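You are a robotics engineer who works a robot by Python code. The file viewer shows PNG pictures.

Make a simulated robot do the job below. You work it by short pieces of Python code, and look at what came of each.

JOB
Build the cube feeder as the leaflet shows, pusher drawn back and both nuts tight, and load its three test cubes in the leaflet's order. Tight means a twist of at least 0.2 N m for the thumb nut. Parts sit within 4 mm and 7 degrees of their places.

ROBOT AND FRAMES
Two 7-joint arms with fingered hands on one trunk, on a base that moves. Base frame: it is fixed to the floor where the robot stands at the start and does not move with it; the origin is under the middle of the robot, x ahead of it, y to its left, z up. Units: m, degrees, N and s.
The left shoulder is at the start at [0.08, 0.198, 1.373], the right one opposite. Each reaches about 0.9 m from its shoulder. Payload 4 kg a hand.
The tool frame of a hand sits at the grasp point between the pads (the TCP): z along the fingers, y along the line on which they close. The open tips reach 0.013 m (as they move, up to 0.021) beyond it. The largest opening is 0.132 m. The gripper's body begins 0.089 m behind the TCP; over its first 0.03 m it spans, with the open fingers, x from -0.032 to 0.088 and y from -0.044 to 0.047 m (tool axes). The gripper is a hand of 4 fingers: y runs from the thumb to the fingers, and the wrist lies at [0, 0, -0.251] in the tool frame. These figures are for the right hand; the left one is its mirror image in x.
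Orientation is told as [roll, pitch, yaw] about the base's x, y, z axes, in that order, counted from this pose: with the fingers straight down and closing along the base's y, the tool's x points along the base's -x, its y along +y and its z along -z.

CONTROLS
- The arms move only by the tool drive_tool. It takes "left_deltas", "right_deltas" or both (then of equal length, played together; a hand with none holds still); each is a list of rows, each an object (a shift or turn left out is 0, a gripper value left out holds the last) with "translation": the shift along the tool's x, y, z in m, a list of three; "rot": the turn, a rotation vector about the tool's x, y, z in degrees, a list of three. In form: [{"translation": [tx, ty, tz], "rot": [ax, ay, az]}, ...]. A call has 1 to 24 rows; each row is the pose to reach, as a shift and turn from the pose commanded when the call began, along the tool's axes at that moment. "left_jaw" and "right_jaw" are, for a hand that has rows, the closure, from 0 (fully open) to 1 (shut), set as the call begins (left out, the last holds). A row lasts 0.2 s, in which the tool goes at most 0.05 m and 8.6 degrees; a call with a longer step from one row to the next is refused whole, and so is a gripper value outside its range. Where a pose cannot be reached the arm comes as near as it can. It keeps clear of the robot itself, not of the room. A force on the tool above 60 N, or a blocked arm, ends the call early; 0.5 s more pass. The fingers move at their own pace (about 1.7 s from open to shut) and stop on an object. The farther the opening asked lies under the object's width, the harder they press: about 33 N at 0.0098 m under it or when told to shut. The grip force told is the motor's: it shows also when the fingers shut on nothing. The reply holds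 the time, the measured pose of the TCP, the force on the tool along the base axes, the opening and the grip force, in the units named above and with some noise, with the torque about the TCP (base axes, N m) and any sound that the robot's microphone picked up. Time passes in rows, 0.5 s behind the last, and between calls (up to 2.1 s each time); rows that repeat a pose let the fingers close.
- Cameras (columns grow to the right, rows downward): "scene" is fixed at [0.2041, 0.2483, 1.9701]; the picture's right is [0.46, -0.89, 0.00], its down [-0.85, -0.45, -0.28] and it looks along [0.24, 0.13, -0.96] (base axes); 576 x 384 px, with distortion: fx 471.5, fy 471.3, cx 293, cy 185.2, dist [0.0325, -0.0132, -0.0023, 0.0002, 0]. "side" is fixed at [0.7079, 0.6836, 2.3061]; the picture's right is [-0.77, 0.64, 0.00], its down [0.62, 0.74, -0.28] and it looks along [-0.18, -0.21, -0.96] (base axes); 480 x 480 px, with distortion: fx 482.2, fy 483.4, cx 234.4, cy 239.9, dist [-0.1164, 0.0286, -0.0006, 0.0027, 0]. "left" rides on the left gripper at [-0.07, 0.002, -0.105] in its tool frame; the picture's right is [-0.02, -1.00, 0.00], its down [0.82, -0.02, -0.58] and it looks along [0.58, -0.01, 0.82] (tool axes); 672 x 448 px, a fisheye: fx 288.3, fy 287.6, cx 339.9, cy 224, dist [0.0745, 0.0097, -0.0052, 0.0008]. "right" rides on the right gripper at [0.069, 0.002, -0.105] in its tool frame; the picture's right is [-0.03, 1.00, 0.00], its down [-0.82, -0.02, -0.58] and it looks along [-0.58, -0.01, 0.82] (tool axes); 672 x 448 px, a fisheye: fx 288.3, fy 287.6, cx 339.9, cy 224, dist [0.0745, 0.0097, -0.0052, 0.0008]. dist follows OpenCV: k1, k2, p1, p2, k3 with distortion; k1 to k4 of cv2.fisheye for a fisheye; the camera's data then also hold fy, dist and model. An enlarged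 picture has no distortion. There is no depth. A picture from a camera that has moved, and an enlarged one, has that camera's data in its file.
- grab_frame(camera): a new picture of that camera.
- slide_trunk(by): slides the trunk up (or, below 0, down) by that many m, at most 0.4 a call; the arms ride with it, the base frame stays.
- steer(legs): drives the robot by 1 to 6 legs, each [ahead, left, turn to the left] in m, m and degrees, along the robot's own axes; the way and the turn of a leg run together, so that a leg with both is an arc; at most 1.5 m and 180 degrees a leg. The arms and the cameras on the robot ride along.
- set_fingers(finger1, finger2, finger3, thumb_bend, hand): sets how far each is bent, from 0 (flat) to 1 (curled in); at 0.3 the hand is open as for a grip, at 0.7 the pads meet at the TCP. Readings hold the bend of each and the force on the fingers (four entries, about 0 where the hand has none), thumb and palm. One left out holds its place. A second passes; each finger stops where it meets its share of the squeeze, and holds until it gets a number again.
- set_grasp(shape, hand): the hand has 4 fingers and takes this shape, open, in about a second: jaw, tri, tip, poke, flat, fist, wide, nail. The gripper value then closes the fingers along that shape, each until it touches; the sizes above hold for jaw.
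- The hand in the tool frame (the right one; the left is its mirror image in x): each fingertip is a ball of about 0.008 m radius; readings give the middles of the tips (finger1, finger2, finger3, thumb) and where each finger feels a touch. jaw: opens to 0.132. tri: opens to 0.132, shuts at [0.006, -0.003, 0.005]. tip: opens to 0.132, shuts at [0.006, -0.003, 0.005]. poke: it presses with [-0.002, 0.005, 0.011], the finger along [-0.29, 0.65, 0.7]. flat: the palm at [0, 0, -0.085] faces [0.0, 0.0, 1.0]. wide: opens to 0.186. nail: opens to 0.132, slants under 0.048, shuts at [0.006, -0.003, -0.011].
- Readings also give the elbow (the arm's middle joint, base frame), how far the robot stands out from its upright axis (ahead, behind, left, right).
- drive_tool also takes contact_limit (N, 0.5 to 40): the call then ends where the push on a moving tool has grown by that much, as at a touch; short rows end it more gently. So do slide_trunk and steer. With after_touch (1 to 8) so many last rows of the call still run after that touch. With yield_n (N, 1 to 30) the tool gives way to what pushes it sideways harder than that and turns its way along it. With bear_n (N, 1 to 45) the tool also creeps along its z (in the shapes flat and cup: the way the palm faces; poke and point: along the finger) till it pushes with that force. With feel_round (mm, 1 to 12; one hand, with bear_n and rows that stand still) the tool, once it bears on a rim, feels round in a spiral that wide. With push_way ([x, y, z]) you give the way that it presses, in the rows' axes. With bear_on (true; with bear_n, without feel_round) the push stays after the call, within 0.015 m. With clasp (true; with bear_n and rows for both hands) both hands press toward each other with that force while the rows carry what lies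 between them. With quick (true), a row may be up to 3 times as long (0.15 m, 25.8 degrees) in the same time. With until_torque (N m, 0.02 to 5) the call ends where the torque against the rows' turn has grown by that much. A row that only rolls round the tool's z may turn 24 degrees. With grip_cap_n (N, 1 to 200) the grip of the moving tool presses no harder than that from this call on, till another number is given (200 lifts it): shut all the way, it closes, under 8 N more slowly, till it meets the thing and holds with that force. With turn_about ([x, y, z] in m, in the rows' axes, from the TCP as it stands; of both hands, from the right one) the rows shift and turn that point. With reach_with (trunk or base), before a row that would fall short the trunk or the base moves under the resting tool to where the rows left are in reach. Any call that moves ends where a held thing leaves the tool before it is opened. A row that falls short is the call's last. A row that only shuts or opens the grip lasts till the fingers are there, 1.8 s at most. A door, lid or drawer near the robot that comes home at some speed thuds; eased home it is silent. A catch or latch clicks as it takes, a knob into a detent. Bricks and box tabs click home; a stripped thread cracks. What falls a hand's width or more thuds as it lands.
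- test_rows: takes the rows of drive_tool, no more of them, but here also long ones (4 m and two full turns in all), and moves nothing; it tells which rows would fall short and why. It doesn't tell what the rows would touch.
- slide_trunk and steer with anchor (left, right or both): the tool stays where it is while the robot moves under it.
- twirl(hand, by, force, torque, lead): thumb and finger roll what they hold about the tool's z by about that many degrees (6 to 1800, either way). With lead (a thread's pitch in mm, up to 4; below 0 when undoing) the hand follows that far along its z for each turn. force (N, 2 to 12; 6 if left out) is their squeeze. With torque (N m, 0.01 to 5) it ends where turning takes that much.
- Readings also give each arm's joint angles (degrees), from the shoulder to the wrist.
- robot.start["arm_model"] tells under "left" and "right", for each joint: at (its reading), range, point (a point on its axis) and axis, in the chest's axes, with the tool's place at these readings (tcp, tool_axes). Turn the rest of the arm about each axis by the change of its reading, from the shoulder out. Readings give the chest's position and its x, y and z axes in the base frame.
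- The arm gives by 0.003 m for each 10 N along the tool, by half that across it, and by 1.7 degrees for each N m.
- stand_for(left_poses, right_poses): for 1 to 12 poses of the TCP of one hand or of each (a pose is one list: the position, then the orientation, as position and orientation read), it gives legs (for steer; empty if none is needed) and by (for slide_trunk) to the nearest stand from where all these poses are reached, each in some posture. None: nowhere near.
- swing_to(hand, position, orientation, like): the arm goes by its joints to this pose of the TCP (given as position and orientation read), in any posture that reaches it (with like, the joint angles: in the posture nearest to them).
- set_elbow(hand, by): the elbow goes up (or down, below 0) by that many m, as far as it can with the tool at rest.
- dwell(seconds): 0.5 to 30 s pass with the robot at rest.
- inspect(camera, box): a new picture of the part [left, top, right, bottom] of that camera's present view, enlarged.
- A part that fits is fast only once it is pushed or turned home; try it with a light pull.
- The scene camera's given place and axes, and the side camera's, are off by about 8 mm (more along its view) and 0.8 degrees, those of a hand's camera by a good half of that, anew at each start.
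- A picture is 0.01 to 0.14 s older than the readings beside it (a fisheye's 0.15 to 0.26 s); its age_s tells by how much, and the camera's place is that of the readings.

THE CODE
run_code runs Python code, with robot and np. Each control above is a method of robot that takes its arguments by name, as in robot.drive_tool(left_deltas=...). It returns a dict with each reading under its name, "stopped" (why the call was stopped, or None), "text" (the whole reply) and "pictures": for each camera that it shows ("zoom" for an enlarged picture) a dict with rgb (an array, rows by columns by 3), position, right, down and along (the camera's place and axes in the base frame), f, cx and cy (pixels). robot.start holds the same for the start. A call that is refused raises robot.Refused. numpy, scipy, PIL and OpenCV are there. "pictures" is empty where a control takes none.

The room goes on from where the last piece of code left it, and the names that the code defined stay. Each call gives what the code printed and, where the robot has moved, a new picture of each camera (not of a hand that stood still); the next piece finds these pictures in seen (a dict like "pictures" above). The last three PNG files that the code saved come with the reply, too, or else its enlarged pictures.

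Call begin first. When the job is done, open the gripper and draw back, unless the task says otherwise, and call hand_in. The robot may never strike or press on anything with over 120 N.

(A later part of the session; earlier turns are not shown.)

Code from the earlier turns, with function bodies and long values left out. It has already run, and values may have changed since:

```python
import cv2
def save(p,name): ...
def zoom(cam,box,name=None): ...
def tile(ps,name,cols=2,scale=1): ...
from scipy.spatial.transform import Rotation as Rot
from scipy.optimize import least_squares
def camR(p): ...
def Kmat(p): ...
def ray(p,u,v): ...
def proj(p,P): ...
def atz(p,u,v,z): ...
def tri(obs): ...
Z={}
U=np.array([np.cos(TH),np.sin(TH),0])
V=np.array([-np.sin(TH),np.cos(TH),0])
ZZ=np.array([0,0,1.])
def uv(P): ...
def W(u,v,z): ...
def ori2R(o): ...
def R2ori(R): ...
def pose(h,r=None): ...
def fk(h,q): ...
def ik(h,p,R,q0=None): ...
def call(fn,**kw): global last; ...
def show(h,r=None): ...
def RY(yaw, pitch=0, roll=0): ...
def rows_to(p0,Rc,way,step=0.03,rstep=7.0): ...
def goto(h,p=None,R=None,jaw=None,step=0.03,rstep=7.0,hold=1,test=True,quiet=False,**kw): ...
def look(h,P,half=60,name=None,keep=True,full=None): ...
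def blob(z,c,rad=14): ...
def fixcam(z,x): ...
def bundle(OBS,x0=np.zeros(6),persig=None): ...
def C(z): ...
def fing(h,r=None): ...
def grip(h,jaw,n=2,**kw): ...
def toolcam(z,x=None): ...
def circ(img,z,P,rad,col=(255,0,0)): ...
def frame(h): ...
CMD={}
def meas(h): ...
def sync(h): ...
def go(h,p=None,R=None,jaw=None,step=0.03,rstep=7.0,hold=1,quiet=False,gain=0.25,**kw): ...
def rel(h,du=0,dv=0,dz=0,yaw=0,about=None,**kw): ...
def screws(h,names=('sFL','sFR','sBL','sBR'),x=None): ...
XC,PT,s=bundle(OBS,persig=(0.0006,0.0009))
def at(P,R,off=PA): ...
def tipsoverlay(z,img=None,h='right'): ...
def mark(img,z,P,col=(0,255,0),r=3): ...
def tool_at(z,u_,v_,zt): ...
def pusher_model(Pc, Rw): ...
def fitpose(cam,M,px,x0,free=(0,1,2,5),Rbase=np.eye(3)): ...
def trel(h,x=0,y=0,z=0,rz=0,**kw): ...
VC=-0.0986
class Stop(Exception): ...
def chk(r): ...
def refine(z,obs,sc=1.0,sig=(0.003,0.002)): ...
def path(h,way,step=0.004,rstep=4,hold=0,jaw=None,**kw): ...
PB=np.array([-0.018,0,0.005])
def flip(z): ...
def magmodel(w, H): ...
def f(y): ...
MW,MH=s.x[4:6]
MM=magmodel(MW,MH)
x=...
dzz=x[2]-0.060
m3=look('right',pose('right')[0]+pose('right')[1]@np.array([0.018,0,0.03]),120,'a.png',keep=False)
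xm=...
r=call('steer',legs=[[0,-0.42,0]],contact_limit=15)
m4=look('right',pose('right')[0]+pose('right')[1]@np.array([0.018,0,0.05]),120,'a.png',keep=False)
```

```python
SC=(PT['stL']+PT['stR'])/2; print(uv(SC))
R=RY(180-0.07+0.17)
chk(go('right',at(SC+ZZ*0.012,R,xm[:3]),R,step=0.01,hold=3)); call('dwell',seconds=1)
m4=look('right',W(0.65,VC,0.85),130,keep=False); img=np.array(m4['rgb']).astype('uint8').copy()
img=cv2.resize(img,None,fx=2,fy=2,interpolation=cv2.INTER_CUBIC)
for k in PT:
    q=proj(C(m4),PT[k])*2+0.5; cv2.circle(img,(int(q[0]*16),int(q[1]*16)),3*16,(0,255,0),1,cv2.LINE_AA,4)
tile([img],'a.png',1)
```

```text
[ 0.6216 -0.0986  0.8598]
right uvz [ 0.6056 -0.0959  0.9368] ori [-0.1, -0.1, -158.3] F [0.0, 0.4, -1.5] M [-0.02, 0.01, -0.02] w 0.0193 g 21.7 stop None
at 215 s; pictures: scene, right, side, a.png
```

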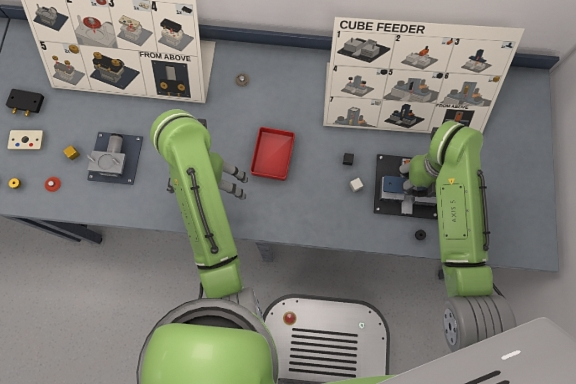

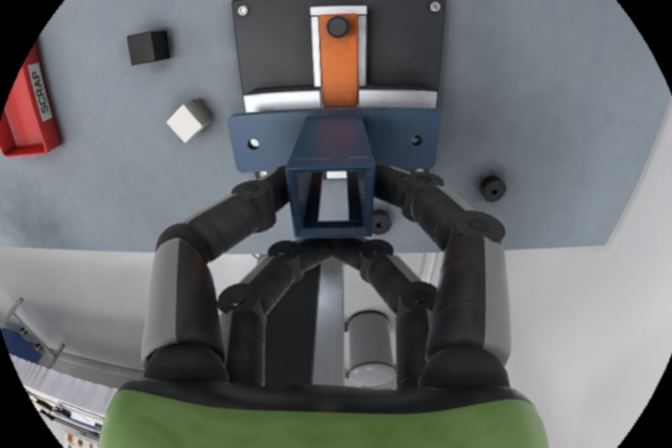

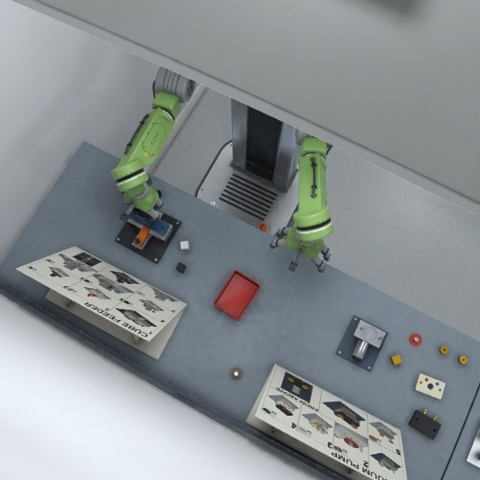

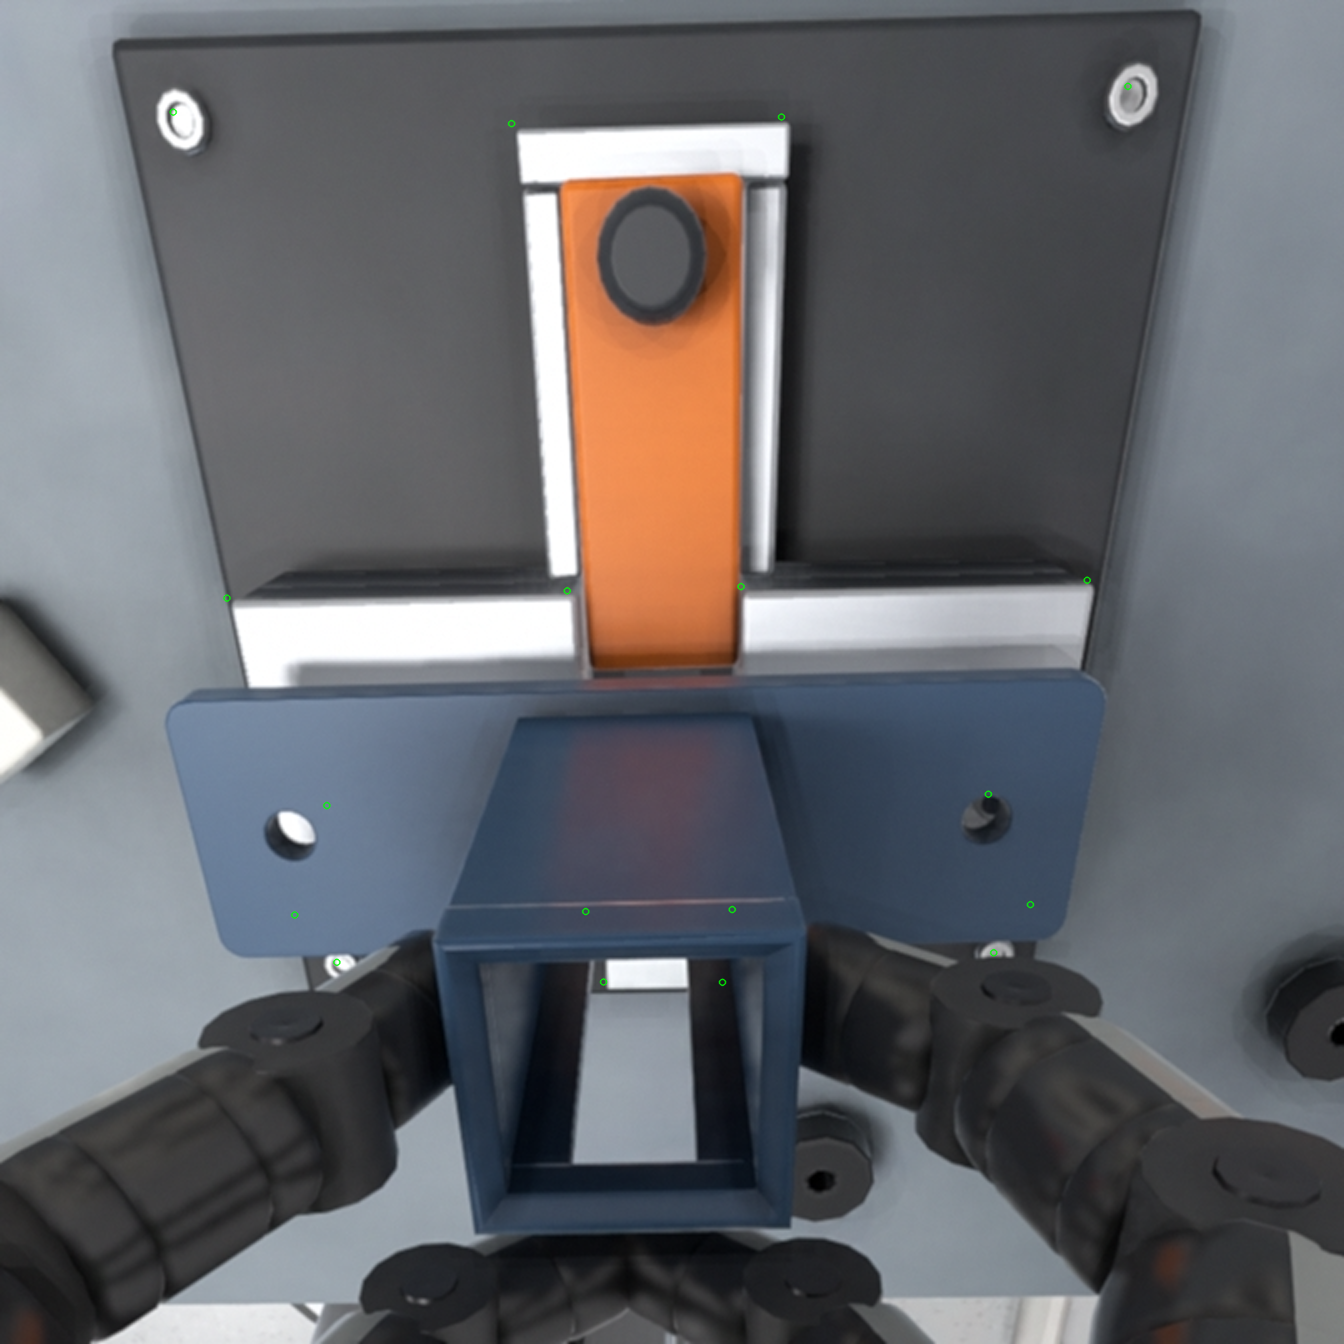

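```python
zr,pt,Rt=refine(m4,{'sBL':(181,119),'sBR':(1132,95),'wL':(517,130),'wR':(789,124),'LbBO':(233,601),'RbBO':(1092,585),'LbBI':(573,596),'RbBI':(744,593),'sFL':(340,966)},2)
xm=fitpose(toolcam(m4),MM,(np.array([(290,835),(987,818),(519,718),(752,714),(436,940),(806,933),(790,1226),(476,1231)])-0.5)/2,[0.018,0,0.06,0,0,0],free=range(6))
def magworld(xm,pt,Rt): 
    Rm=Rot.from_rotvec(xm[3:],degrees=True).as_matrix(); return [pt+Rt@(xm[:3]+Rm@q) for q in MM[:2]],Rt@Rm
hs,Rw=magworld(xm,pt,Rt); print([uv(h) for h in hs],uv(PT['stL']),uv(PT['stR']),R2ori(Rw)-[0,0,21.5])
```

```text
refine [-0.9412 -0.6041 -0.3514] [ 0.0437  0.0226 -0.0486] rms 0.45 tool [ 0.6052 -0.0953  0.9365] [  -0.2076    0.114  -179.7938]
fit mm [16.6473  0.0931 65.1884] deg [ 0.3111 -0.2223  0.1191] rms 0.6
[array([ 0.6219, -0.0431,  0.8718]), array([ 0.622 , -0.1471,  0.8709])] [ 0.6217 -0.0466  0.86  ] [ 0.6215 -0.1505  0.8596] [  -0.5187   -0.1091 -179.9115]
at 215 s; pictures: none, as the robot has not moved
```

```python
def autoref(h,ctr,half=130,names=('sBL','sBR','sFL','sFR'),sig=(0.003,0.0015),rad=20,show_=None):
    z=look(h,ctr,half,keep=False); zc=C(z); obs={}
    for k in names:
        q=proj(zc,PT[k])
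        if min(q)<rad+2 or max(q)>672-rad-2: continue
        try: b=blob(z,q,rad)
        except Exception as e: continue
        if np.hypot(b[0]-q[0],b[1]-q[1])<12: obs[k]=b
    print('auto',{k:np.round(v,1).tolist() for k,v in obs.items()})
    zr,pt,Rt=refine(z,obs,1,sig)
    return z,zr,pt,Rt
def draw(z,zr,name,extra=None,sc=2):
    img=cv2.resize(np.array(z['rgb']).astype('uint8'),None,fx=sc,fy=sc,interpolation=cv2.INTER_CUBIC)
    for P,col in [(list(PT.values()),(0,255,0))]+([(extra,(255,255,0))] if extra is not None else []):
        for q in np.atleast_2d(proj(zr,P))*sc+(sc-1)/2:
            if np.abs(q).max()<5000: cv2.circle(img,(int(q[0]*16),int(q[1]*16)),3*16,col,1,cv2.LINE_AA,4)
    tile([img],name,1)
p,R=CMD['right']; c=p+R@xm[:3]
dR=Rot.from_rotvec(U*np.radians(-0.45)+ZZ*np.radians(-0.1)).as_matrix()
chk(go('right',c+W(-0.0003,-0.0034,-0.003)-dR@R@xm[:3],dR@R,hold=3,gain=0)); call('dwell',seconds=0.5)
z,zr,pt,Rt=autoref('right',W(0.65,VC,0.85),names=('sBL','sBR'),rad=24)
hs,Rw=magworld(xm,pt,Rt); print([uv(h) for h in hs],R2ori(Rw)-[0,0,21.5]); draw(z,zr,'a.png',hs)
```

```text
right uvz [ 0.6048 -0.0994  0.9334] ori [0.4, 0.0, -158.4] F [-0.7, -0.7, -0.6] M [-0.01, 0.01, 0.02] w 0.0193 g 22.0 stop None
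auto {'sBR': [575.0, 47.9]}
refine [-1.0381 -1.9292 -1.3837] [ 0.0079 -0.0013 -0.0041] rms 0.31 tool [ 0.606  -0.099   0.9332] [   0.4213   -0.1352 -179.8531]
[array([ 0.6225, -0.0475,  0.8679]), array([ 0.6225, -0.1515,  0.8681])] [   0.1107   -0.3569 -179.9732]
at 217 s; pictures: scene, right, side, a.png
```

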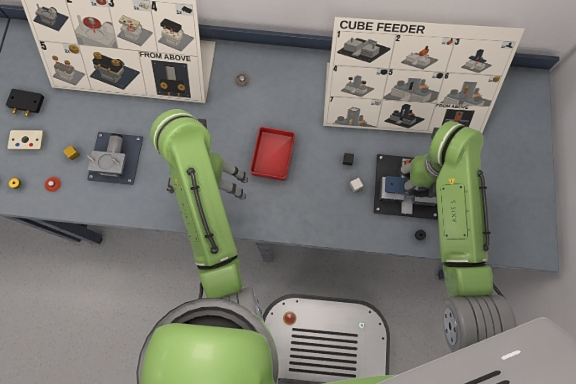

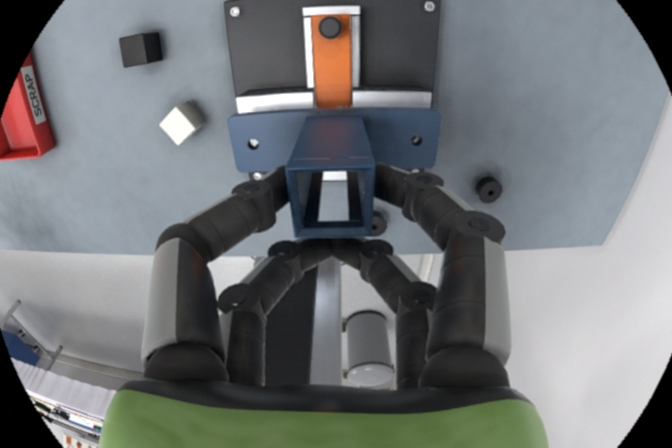

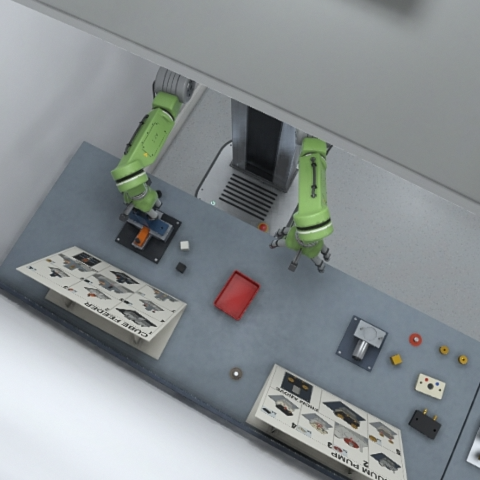

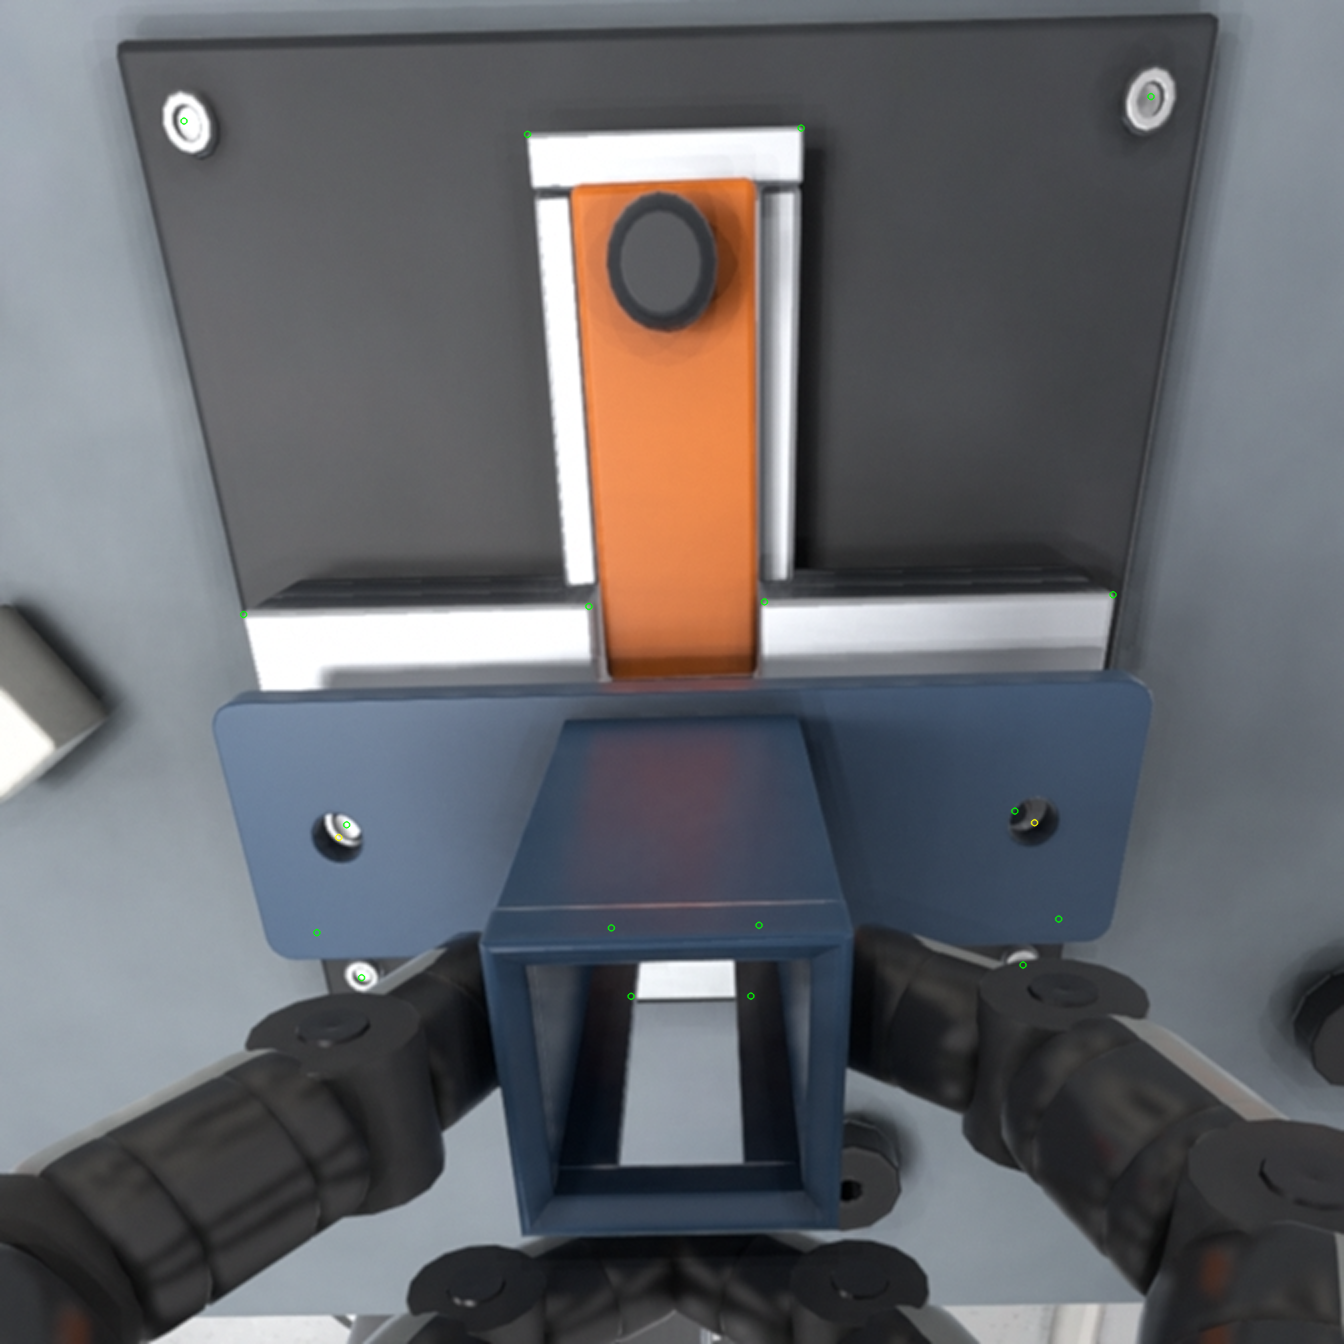

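```python
zr,pt,Rt=refine(z,{'sBL':(188,122),'sBR':(1150,99),'wL':(528,135),'wR':(803,129),'LbBO':(245,616),'RbBO':(1113,595),'LbBI':(590,607),'RbBI':(763,603),'sFL':(362,975)},2)
hs,Rw=magworld(xm,pt,Rt); e=uv(SC-(hs[0]+hs[1])/2); print([uv(h) for h in hs],e)
chk(rel('right',du=e[0],dv=e[1],hold=2))
r=rel('right',dz=-0.026,step=0.002,hold=1,contact_limit=4); fing('right')
z=look('right',W(0.64,VC,0.85),130,keep=False); draw(z,C(z),'a.png',sc=1.5)
```

```text
refine [-1.1847 -1.8895 -1.9102] [-0.0044 -0.0051 -0.0436] rms 0.48 tool [ 0.6062 -0.0988  0.9337] [   0.395    -0.1469 -179.8231]
[array([ 0.6227, -0.0473,  0.8684]), array([ 0.6228, -0.1513,  0.8685])] [-0.0011  0.0007 -0.0087]
right uvz [ 0.6052 -0.0992  0.9316] ori [0.4, 0.0, -158.4] F [0.8, -0.7, -1.2] M [0.01, -0.02, 0.0] w 0.0193 g 22.3 stop None
right uvz [ 0.6041 -0.0975  0.9111] ori [0.4, 0.0, -158.4] F [-0.1, -0.8, 0.2] M [0.0, 0.01, 0.0] w 0.0194 g 22.3 stop stopped in row 15 (right hand): the force on the tool changed by as much as was asked; the commanded pose now lies on the row's line, as far along as the tool got
  shape tip w 0.0194 g 22.3 bend [0.62, 0.72, 0.71, 0.61] ff [20.8, 0.1, 0.0, 0.1, 20.4, 0.0] tips [[0.0179, 0.0229, 0.0049], [-0.0185, 0.0028, 0.0039], [-0.0178, -0.0062, 0.0033], [0.0179, -0.0207, 0.0036]]
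at 221 s; pictures: scene, right, side, a.png
```

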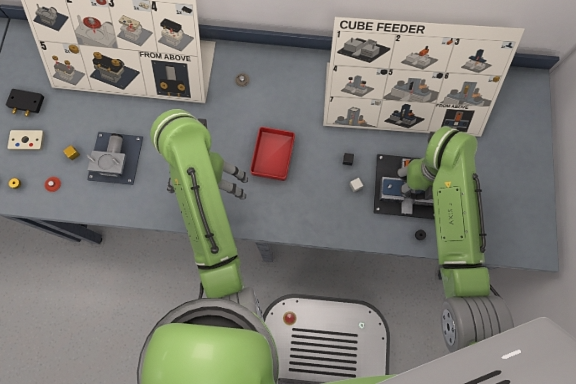

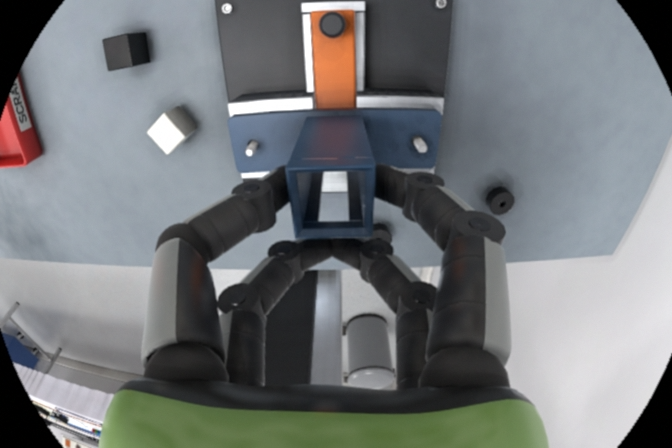

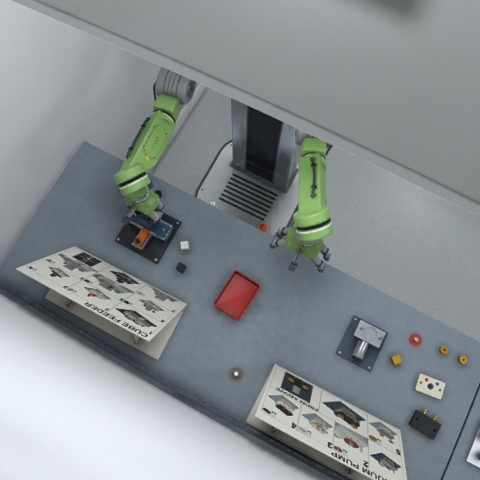

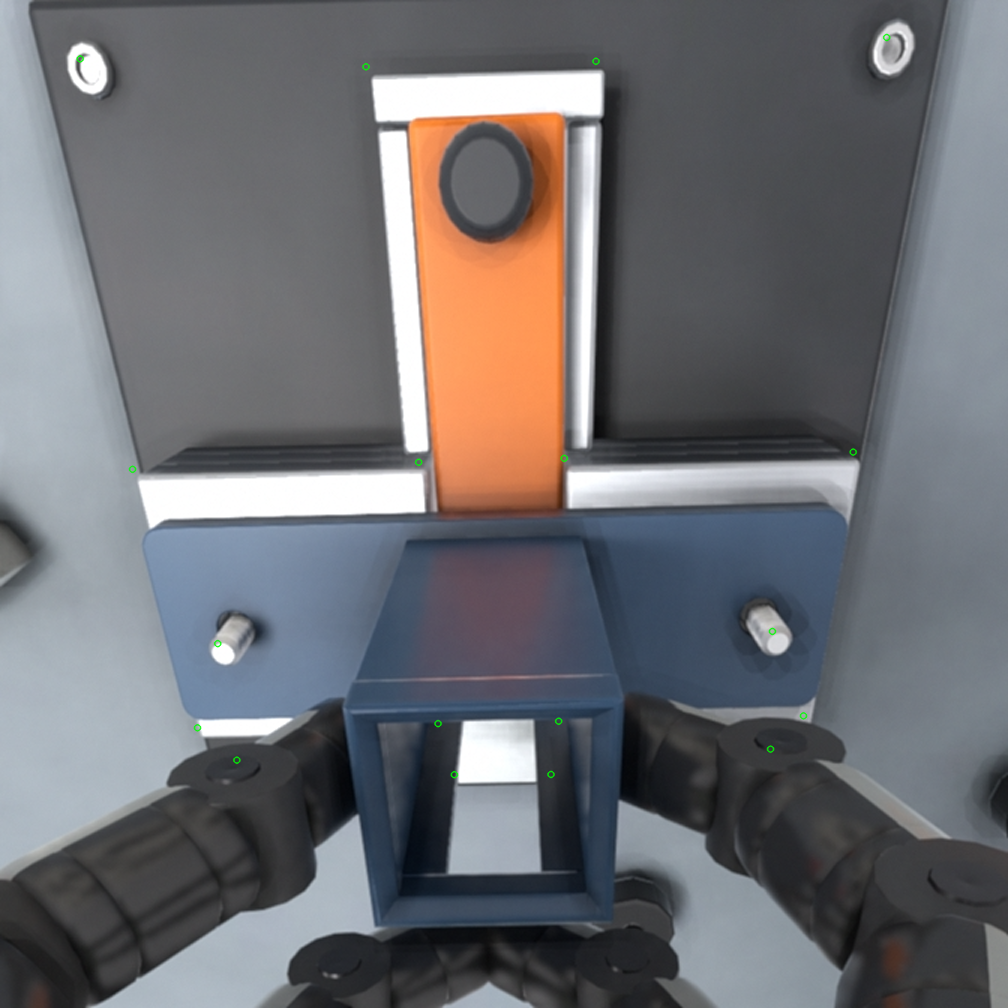

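```python
chk(grip('right',0.55,n=4)); sync('right')
chk(rel('right',dz=0.05,step=0.012,hold=2))
z=look('right',W(0.63,VC,0.87),130,keep=False); draw(z,C(z),'a.png',sc=1.5)
chk(go('right',W(0.56,-0.15,0.975),RY(90),quiet=True))
chk(go('right',W(0.51,-0.15,0.975),RY(0),quiet=True))
chk(go('right',W(0.50,-0.135,0.88),RY(0,-10),hold=3))
n1=look('right',W(0.513,-0.132,0.81),40,'b.png',keep=False)
```

```text
shape tip w 0.0591 g 0.1 bend [0.52, 0.52, 0.52, 0.52] ff [0.1, 0.0, 0.0, 0.1, 0.0, 0.0] tips [[0.0186, 0.0382, 0.0046], [-0.0185, 0.0367, 0.0056], [-0.0181, -0.0361, 0.0044], [0.0184, -0.0382, 0.0049]]
right uvz [ 0.6049 -0.0988  0.9608] ori [0.4, 0.1, -158.4] F [-0.1, 0.5, 0.1] M [-0.01, 0.03, 0.02] w 0.0588 g 0.1 stop None
right uvz [ 0.4999 -0.136   0.8804] ori [0.1, -10.1, 21.6] F [-0.7, -0.6, 1.0] M [0.02, 0.01, -0.02] w 0.0588 g 0.0 stop None
at 232 s; pictures: scene, right, side, a.png, b.png
```

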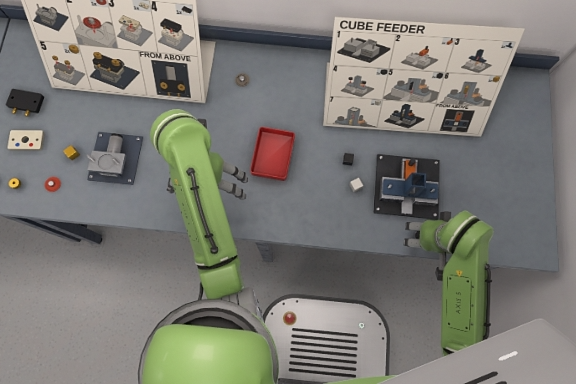

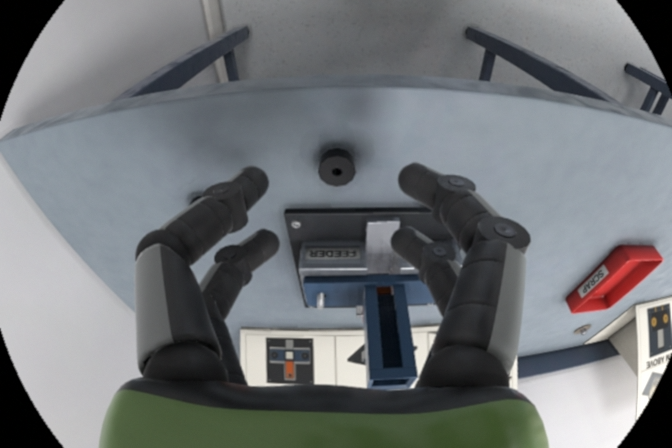

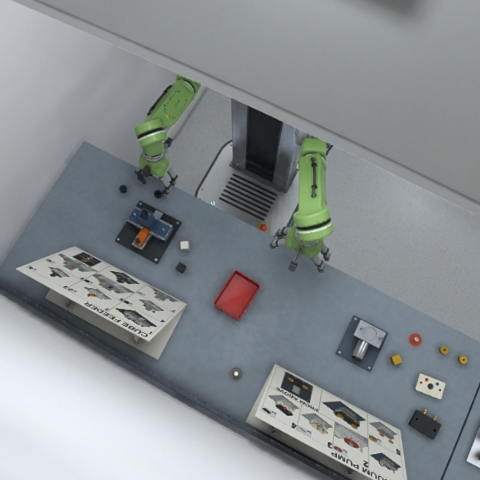

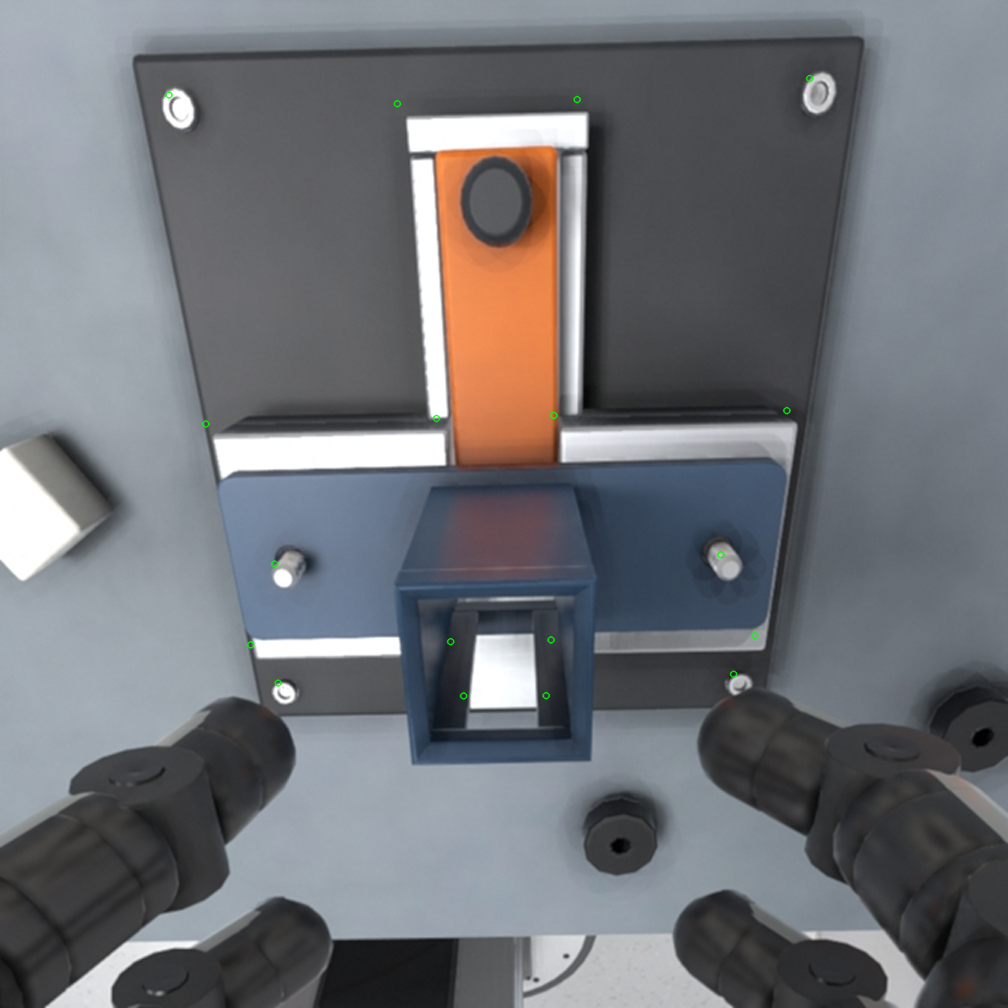

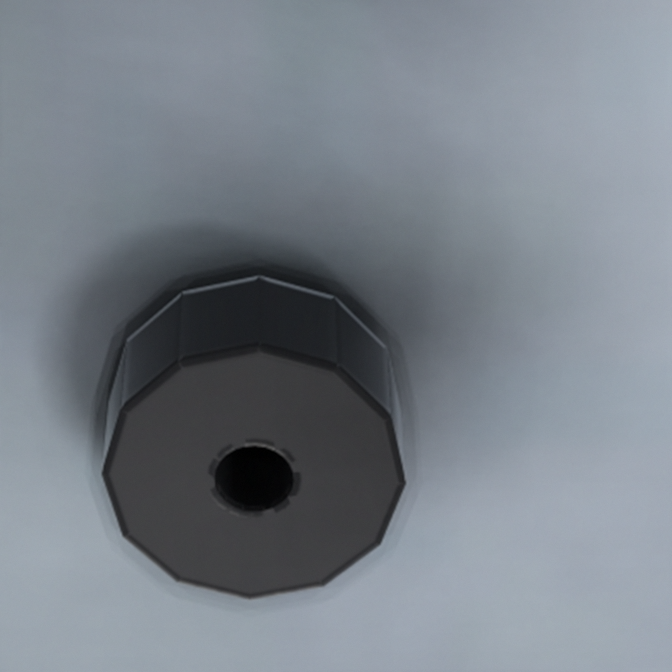

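```python
zb_,zr_,pt,Rt=autoref('right',W(0.57,-0.11,0.82),names=('sFR','sFL'),rad=14)
def carry(z,zr):  # give zoom z the pose of the refined view zr (same standstill)
    z=dict(z)
    for k in ('position','right','down','along'): z[k]=zr[k]
    return z
N1a=carry(n1,zr_)
chk(go('right',W(0.51,-0.135,0.90),RY(-10,0),quiet=True))
chk(go('right',W(0.505,-0.165,0.875),RY(-90,0,0),hold=3))
n2=look('right',W(0.513,-0.132,0.81),40,'b.png',keep=False)
zb_,zr_,pt,Rt=autoref('right',W(0.55,-0.13,0.82),names=('sFR','sFL'),rad=18); draw(zb_,zr_,'a.png',sc=1)
N1b=carry(n2,zr_)
```

```text
auto {'sFR': [137.0, 328.9], 'sFL': [525.4, 317.6]}
refine [ 1.5588  2.558  -0.8529] [-0.0069  0.0059  0.1279] rms 1.27 tool [ 0.5003 -0.1354  0.8827] [ 0.1973 -9.9561  0.0287]
right uvz [ 0.5055 -0.1664  0.8742] ori [0.0, 0.2, -68.4] F [0.0, 0.7, 0.5] M [-0.02, -0.04, -0.01] w 0.0588 g 0.1 stop None
auto {'sFR': [296.0, 492.8]}
refine [ 1.1592 -0.6605 -0.5275] [ 0.002   0.0036 -0.    ] rms 0.17 tool [ 0.5049 -0.1652  0.8749] [  0.0807   0.1203 -89.8138]
at 236 s; pictures: scene, right, side, b.png, a.png
```

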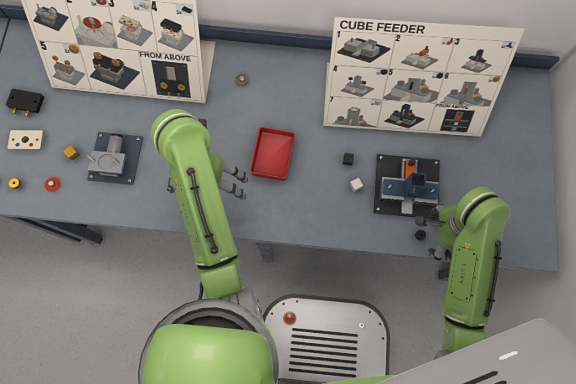

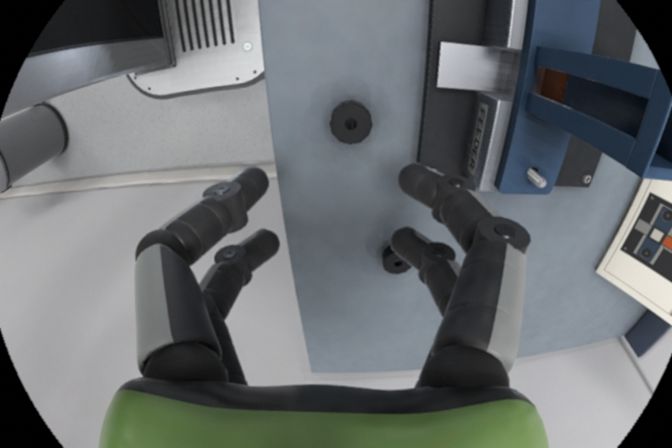

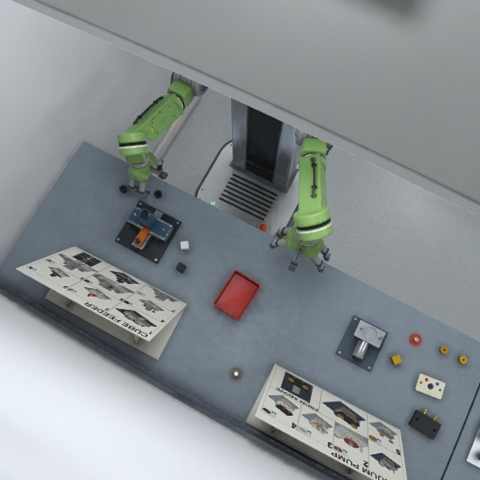

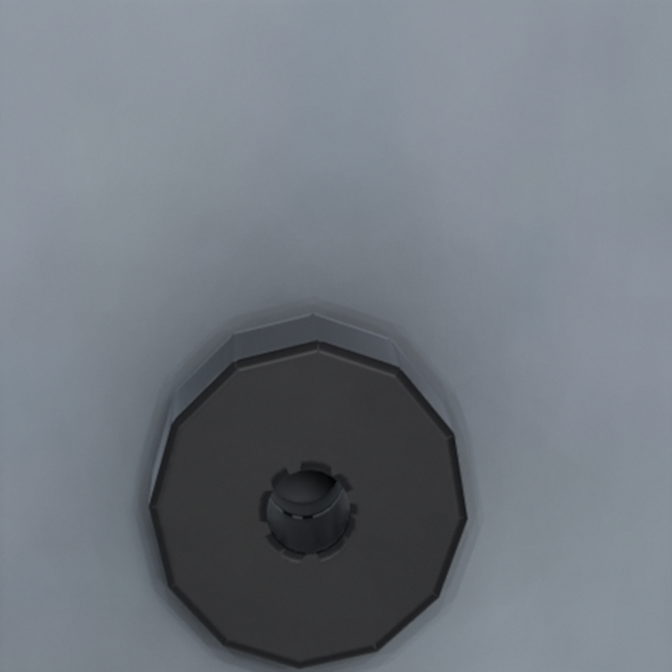

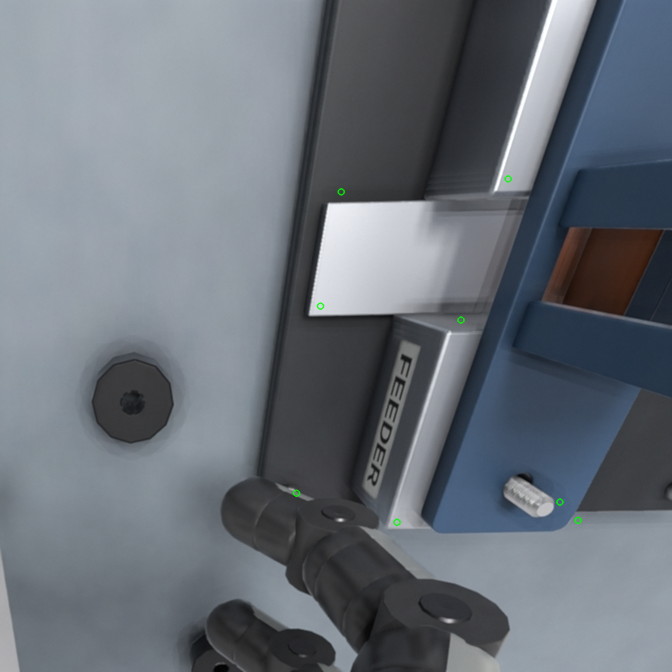

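```python
sb=zoom('scene',[350,145,470,225],'a.png')
for q in [(136,307),(150,59),(413,85),(408,334)]:
    try: print(blob(Z['s_base'],q,12),blob(sb,q,12))
    except Exception as e: print(e)
zr_,pt,Rt=refine(zb_,{'fL':(328,203),'fR':(310,316),'stR':(545,508),'LbFI':(496,191),'RbFI':(447,332)})
N1b=carry(n2,zr_)
va=[(260,346),(337,364),(391,416),(405,483),(382,545),(326,585),(250,597),(177,580),(122,535),(102,472),(123,407),(182,359)]
vb=[(318,342),(398,368),(454,435),(467,517),(441,596),(378,650),(302,667),(225,645),(168,587),(149,505),(172,423),(234,361)]
for zt in [0.812,0.814,0.815,0.816,0.818]:
    out=[]
    for cam,vv in ((N1a,va),(N1b,vb)):
        P=np.array([atz(cam,*q,zt) for q in vv]); c=P.mean(0); out.append((uv(c)[:2],2*np.linalg.norm(P-c,axis=1).mean()))
    print(zt,out)
```

```text
(135.83474576271186, 306.78954802259886) (135.56950067476384, 306.889338731444)
(149.52702702702703, 58.846846846846844) (149.62820512820514, 58.479166666666664)
(412.8410689170183, 84.83122362869199) (413.1720430107527, 84.36712749615975)
(407.87371512481644, 333.8693098384728) (401.55128205128204, 326.6025641025641)
refine [ 3.2758 -2.6547 -1.7591] [-0.017   0.0636  0.0193] rms 1.32 tool [ 0.5072 -0.163   0.8748] [  0.1405   0.0999 -89.7949]
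0.812 [(array([ 0.5215, -0.1343]), np.float64(0.026299046451958668)), (array([ 0.5177, -0.1351]), np.float64(0.025846660289640524))]
0.814 [(array([ 0.5201, -0.1342]), np.float64(0.02597861000617166)), (array([ 0.5177, -0.1345]), np.float64(0.025544441410632068))]
0.815 [(array([ 0.5194, -0.1342]), np.float64(0.025818391783278136)), (array([ 0.5176, -0.1343]), np.float64(0.02539333197112782))]
0.816 [(array([ 0.5187, -0.1342]), np.float64(0.025658173560384603)), (array([ 0.5176, -0.134 ]), np.float64(0.025242222531623573))]
0.818 [(array([ 0.5173, -0.1341]), np.float64(0.025337737114597556)), (array([ 0.5175, -0.1334]), np.float64(0.02494000365261508))]
at 236 s; pictures: a.png
```

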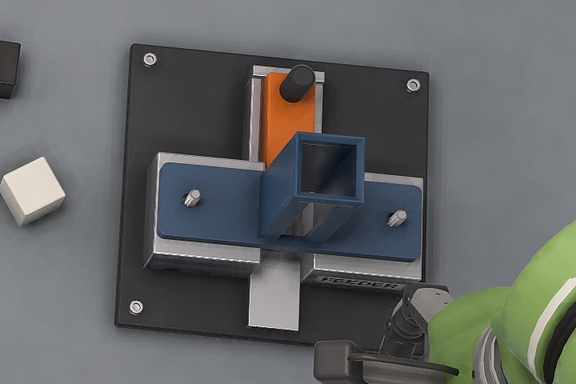

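```python
P=np.array([atz(N1b,*q,0.816) for q in vb]); c=P.mean(0)
a12=np.degrees(np.angle(np.mean(np.exp(12j*np.arctan2(uv((P-c).T.T[:,[0,1,2]].T if False else (P-c)[0])[1]*0+(P-c)@V,(P-c)@U)))))/12; print('vertex angle',a12)
lo=[tri([(N1a,260,276)])[0]] if False else None
# head height: lower vertex below the top vertex
top=atz(N1a,260,346,0.816); o,d=ray(N1a,260,276); t=((top-o)[:2]@d[:2])/(d[:2]@d[:2]); print('head bottom z',(o+t*d)[2])
OFF=W(0.0017,0.0022,0)   # map minus reading
NUT1=c-OFF
R=RY(a12+15+60)
chk(go('right',W(0.51,-0.15,0.93),RY(-30),quiet=True))
chk(go('right',at(NUT1+ZZ*0.09,R,PB),R,jaw=0.68,quiet=True))
chk(go('right',at(NUT1+ZZ*0.016,R,PB),R,step=0.02,hold=3)); call('dwell',seconds=0.5)
n3=look('right',NUT1,45,keep=False); img=tipsoverlay(n3); tile([img],'a.png',1); fing('right')
```

```text
vertex angle -2.9717836767789803
head bottom z 0.8051449952950376
right uvz [ 0.5103 -0.1535  0.8391] ori [0.1, -0.1, 93.5] F [-0.8, 0.1, -0.2] M [-0.03, 0.02, 0.0] w 0.0401 g 0.1 stop None
  shape tip w 0.0401 g 0.1 bend [0.57, 0.57, 0.57, 0.58] ff [0.0, 0.0, 0.1, 0.0, 0.1, 0.1] tips [[0.0181, 0.0292, 0.0048], [-0.018, 0.0292, 0.0053], [-0.0177, -0.0291, 0.005], [0.0183, -0.0288, 0.0064]]
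at 244 s; pictures: scene, right, side, a.png
```

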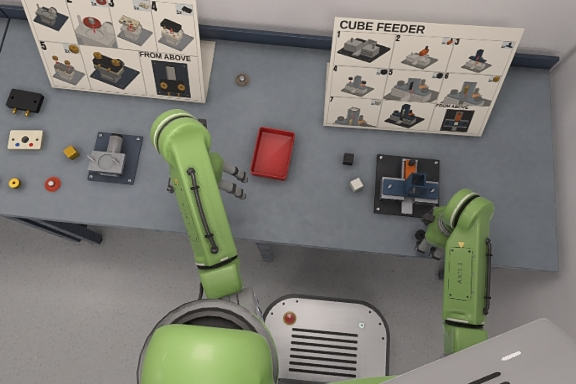

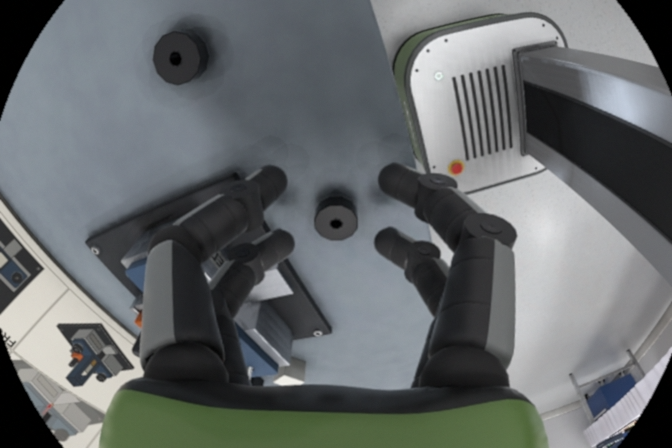

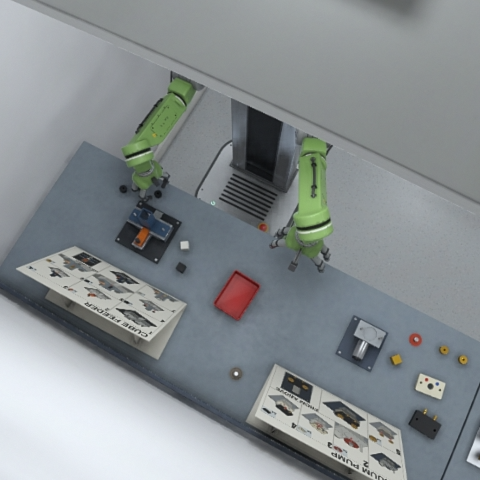

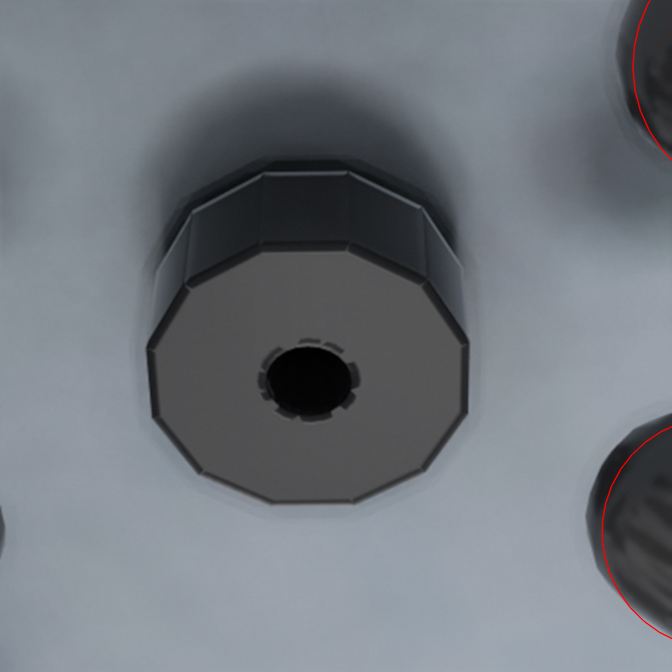

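```python
def nutfit(z,px,zt=None,Rn=0.0128,k0=0):
    # px: top vertices clockwise in picture starting at near-left one
    ang=np.radians(-15+30*(np.arange(len(px))+k0)); M=np.stack([np.cos(ang),np.sin(ang),0*ang],1)
    tc=toolcam(z); px=np.array(px,float)
    def f(y):
        zz,rr=(y[2],Rn) if zt is None else (zt,y[2])
        return (proj(tc,np.array([y[0],y[1],zz])+rr*M@Rot.from_euler('z',y[3]).as_matrix().T)-px).ravel()
    s=least_squares(f,[0,0,0.01,0],x_scale=0.001); print('nut xy',s.x[:2]*1000,'z' if zt is None else 'R',s.x[2]*1000,'ang',np.degrees(s.x[3]),'rms',np.sqrt(np.mean(s.fun**2)).round(2)); return s.x
px=[(259,243),(351,242),(429,279),(469,345),(468,413),(426,472),(356,504),(271,505),(199,474),(153,418),(146,348),(184,282)]
pm,_=meas('right'); print(uv(pm),uv(CMD['right'][0]))
y=nutfit(n3,px,zt=0.0225); nutfit(n3,px)
chk(trel('right',y[0]+0.018,y[1],0.012,np.degrees(y[3]),step=0.006,hold=0))
r=trel('right',0,0,0.016,step=0.0015,hold=0,contact_limit=2.5); fing('right'); print(r.get('right_touch'))
n3=look('right',NUT1,45,keep=False); img=tipsoverlay(n3); tile([img],'a.png',1)
```

```text
[ 0.5102 -0.1537  0.8398] [ 0.5103 -0.1534  0.8377]
nut xy [-16.7113   0.7557] R 12.53040392533386 ang 0.2671367706077745 rms 1.07
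nut xy [-18.6948   0.6576] z 25.310988014645307 ang 0.26713676064810876 rms 1.07
right uvz [ 0.5106 -0.1545  0.8256] ori [0.2, -0.1, 93.5] F [-0.1, 0.3, -0.3] M [0.05, -0.03, 0.03] w 0.0401 g 0.1 stop None
right uvz [ 0.511  -0.1552  0.8137] ori [0.2, -0.1, 93.5] F [0.4, 0.0, 1.3] M [-0.03, 0.01, 0.0] w 0.0434 g 0.1 stop stopped in row 9 (right hand): the force on the tool changed by as much as was asked; the commanded pose now lies on the row's line, as far along as the tool got
  shape tip w 0.0434 g 0.1 bend [0.57, 0.57, 0.57, 0.56] ff [0.4, 0.3, 0.1, 0.0, 0.0, 0.0] tips [[0.0181, 0.0292, 0.0048], [-0.018, 0.0292, 0.0053], [-0.0177, -0.0291, 0.005], [0.0186, -0.0308, 0.0056]]
[[0.0195, 0.0281, 0.0142], [-0.0167, 0.029, 0.0149], None, None]
at 247 s; pictures: scene, right, side, a.png
```

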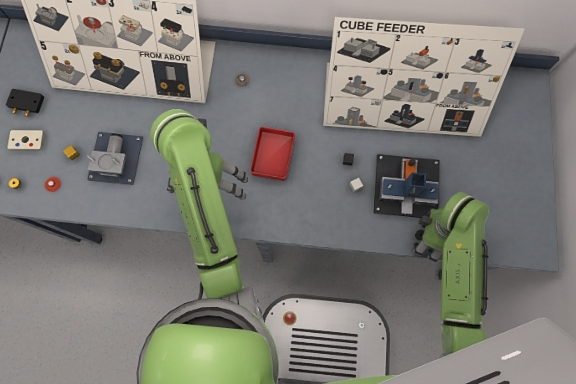

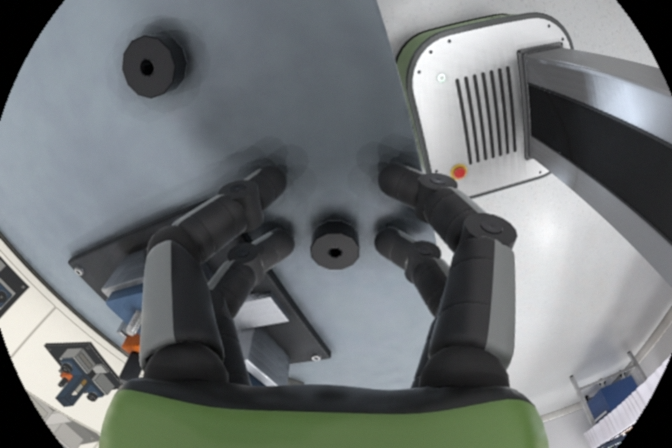

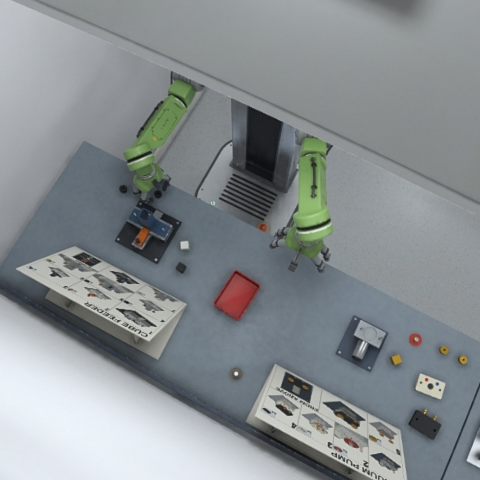

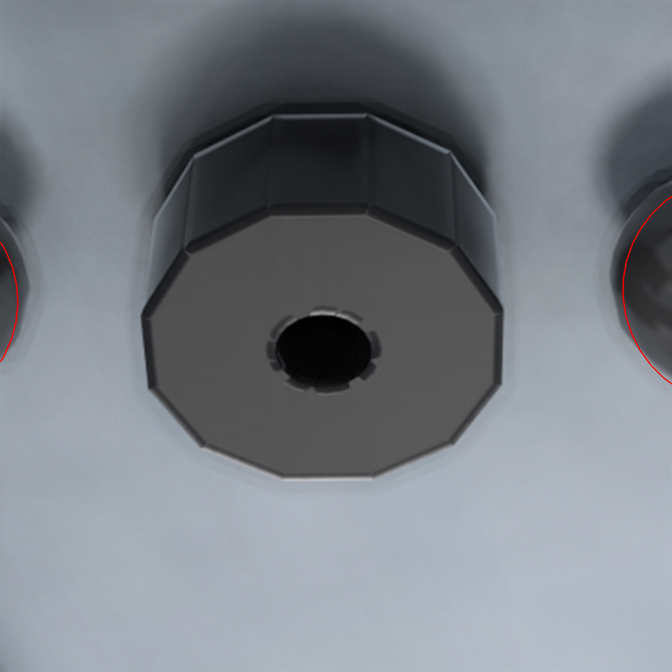

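```python
px2=[(269,205),(369,204),(458,243),(504,313),(502,384),(455,444),(375,478),(282,478),(202,447),(148,387),(141,317),(184,247)]
for zt in [0.0005,-0.001,-0.002,-0.003]: nutfit(n3,px2,zt=zt)
for Rn in [0.0124,0.0125,0.0126]: nutfit(n3,px2,Rn=Rn)
tc=toolcam(n3)
top=tool_at(n3,319,204.5,-0.002); o,d=ray(tc,322,113); t=((top-o)[0])/d[0]; print('head bottom',o+t*d)
print('hole',np.linalg.norm(tool_at(n3,276,350,-0.002)-tool_at(n3,372,350,-0.002)),tool_at(n3,324,350,-0.002))
```

```text
nut xy [-18.6627   0.4564] R 12.647083493998037 ang 0.3135314887248852 rms 1.13
nut xy [-17.363    0.5235] R 12.472480941305866 ang 0.31353149718545914 rms 1.13
nut xy [-16.4966   0.5682] R 12.356079231631671 ang 0.31353150397519297 rms 1.13
nut xy [-15.6301   0.6129] R 12.239677537686108 ang 0.3135314965464922 rms 1.13
nut xy [-16.8235   0.5513] z -1.6226793774179795 ang 0.3135314938818095 rms 1.13
nut xy [-17.5679   0.5129] z -0.7635854147668044 ang 0.31353149268233105 rms 1.13
nut xy [-18.3123   0.4745] z 0.09550853411829234 ang 0.31353148182571317 rms 1.13
head bottom [-0.0045  0.0006  0.0082]
hole 0.006383656356627102 [-0.0166  0.0006 -0.002 ]
at 247 s; pictures: none, as the robot has not moved
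```

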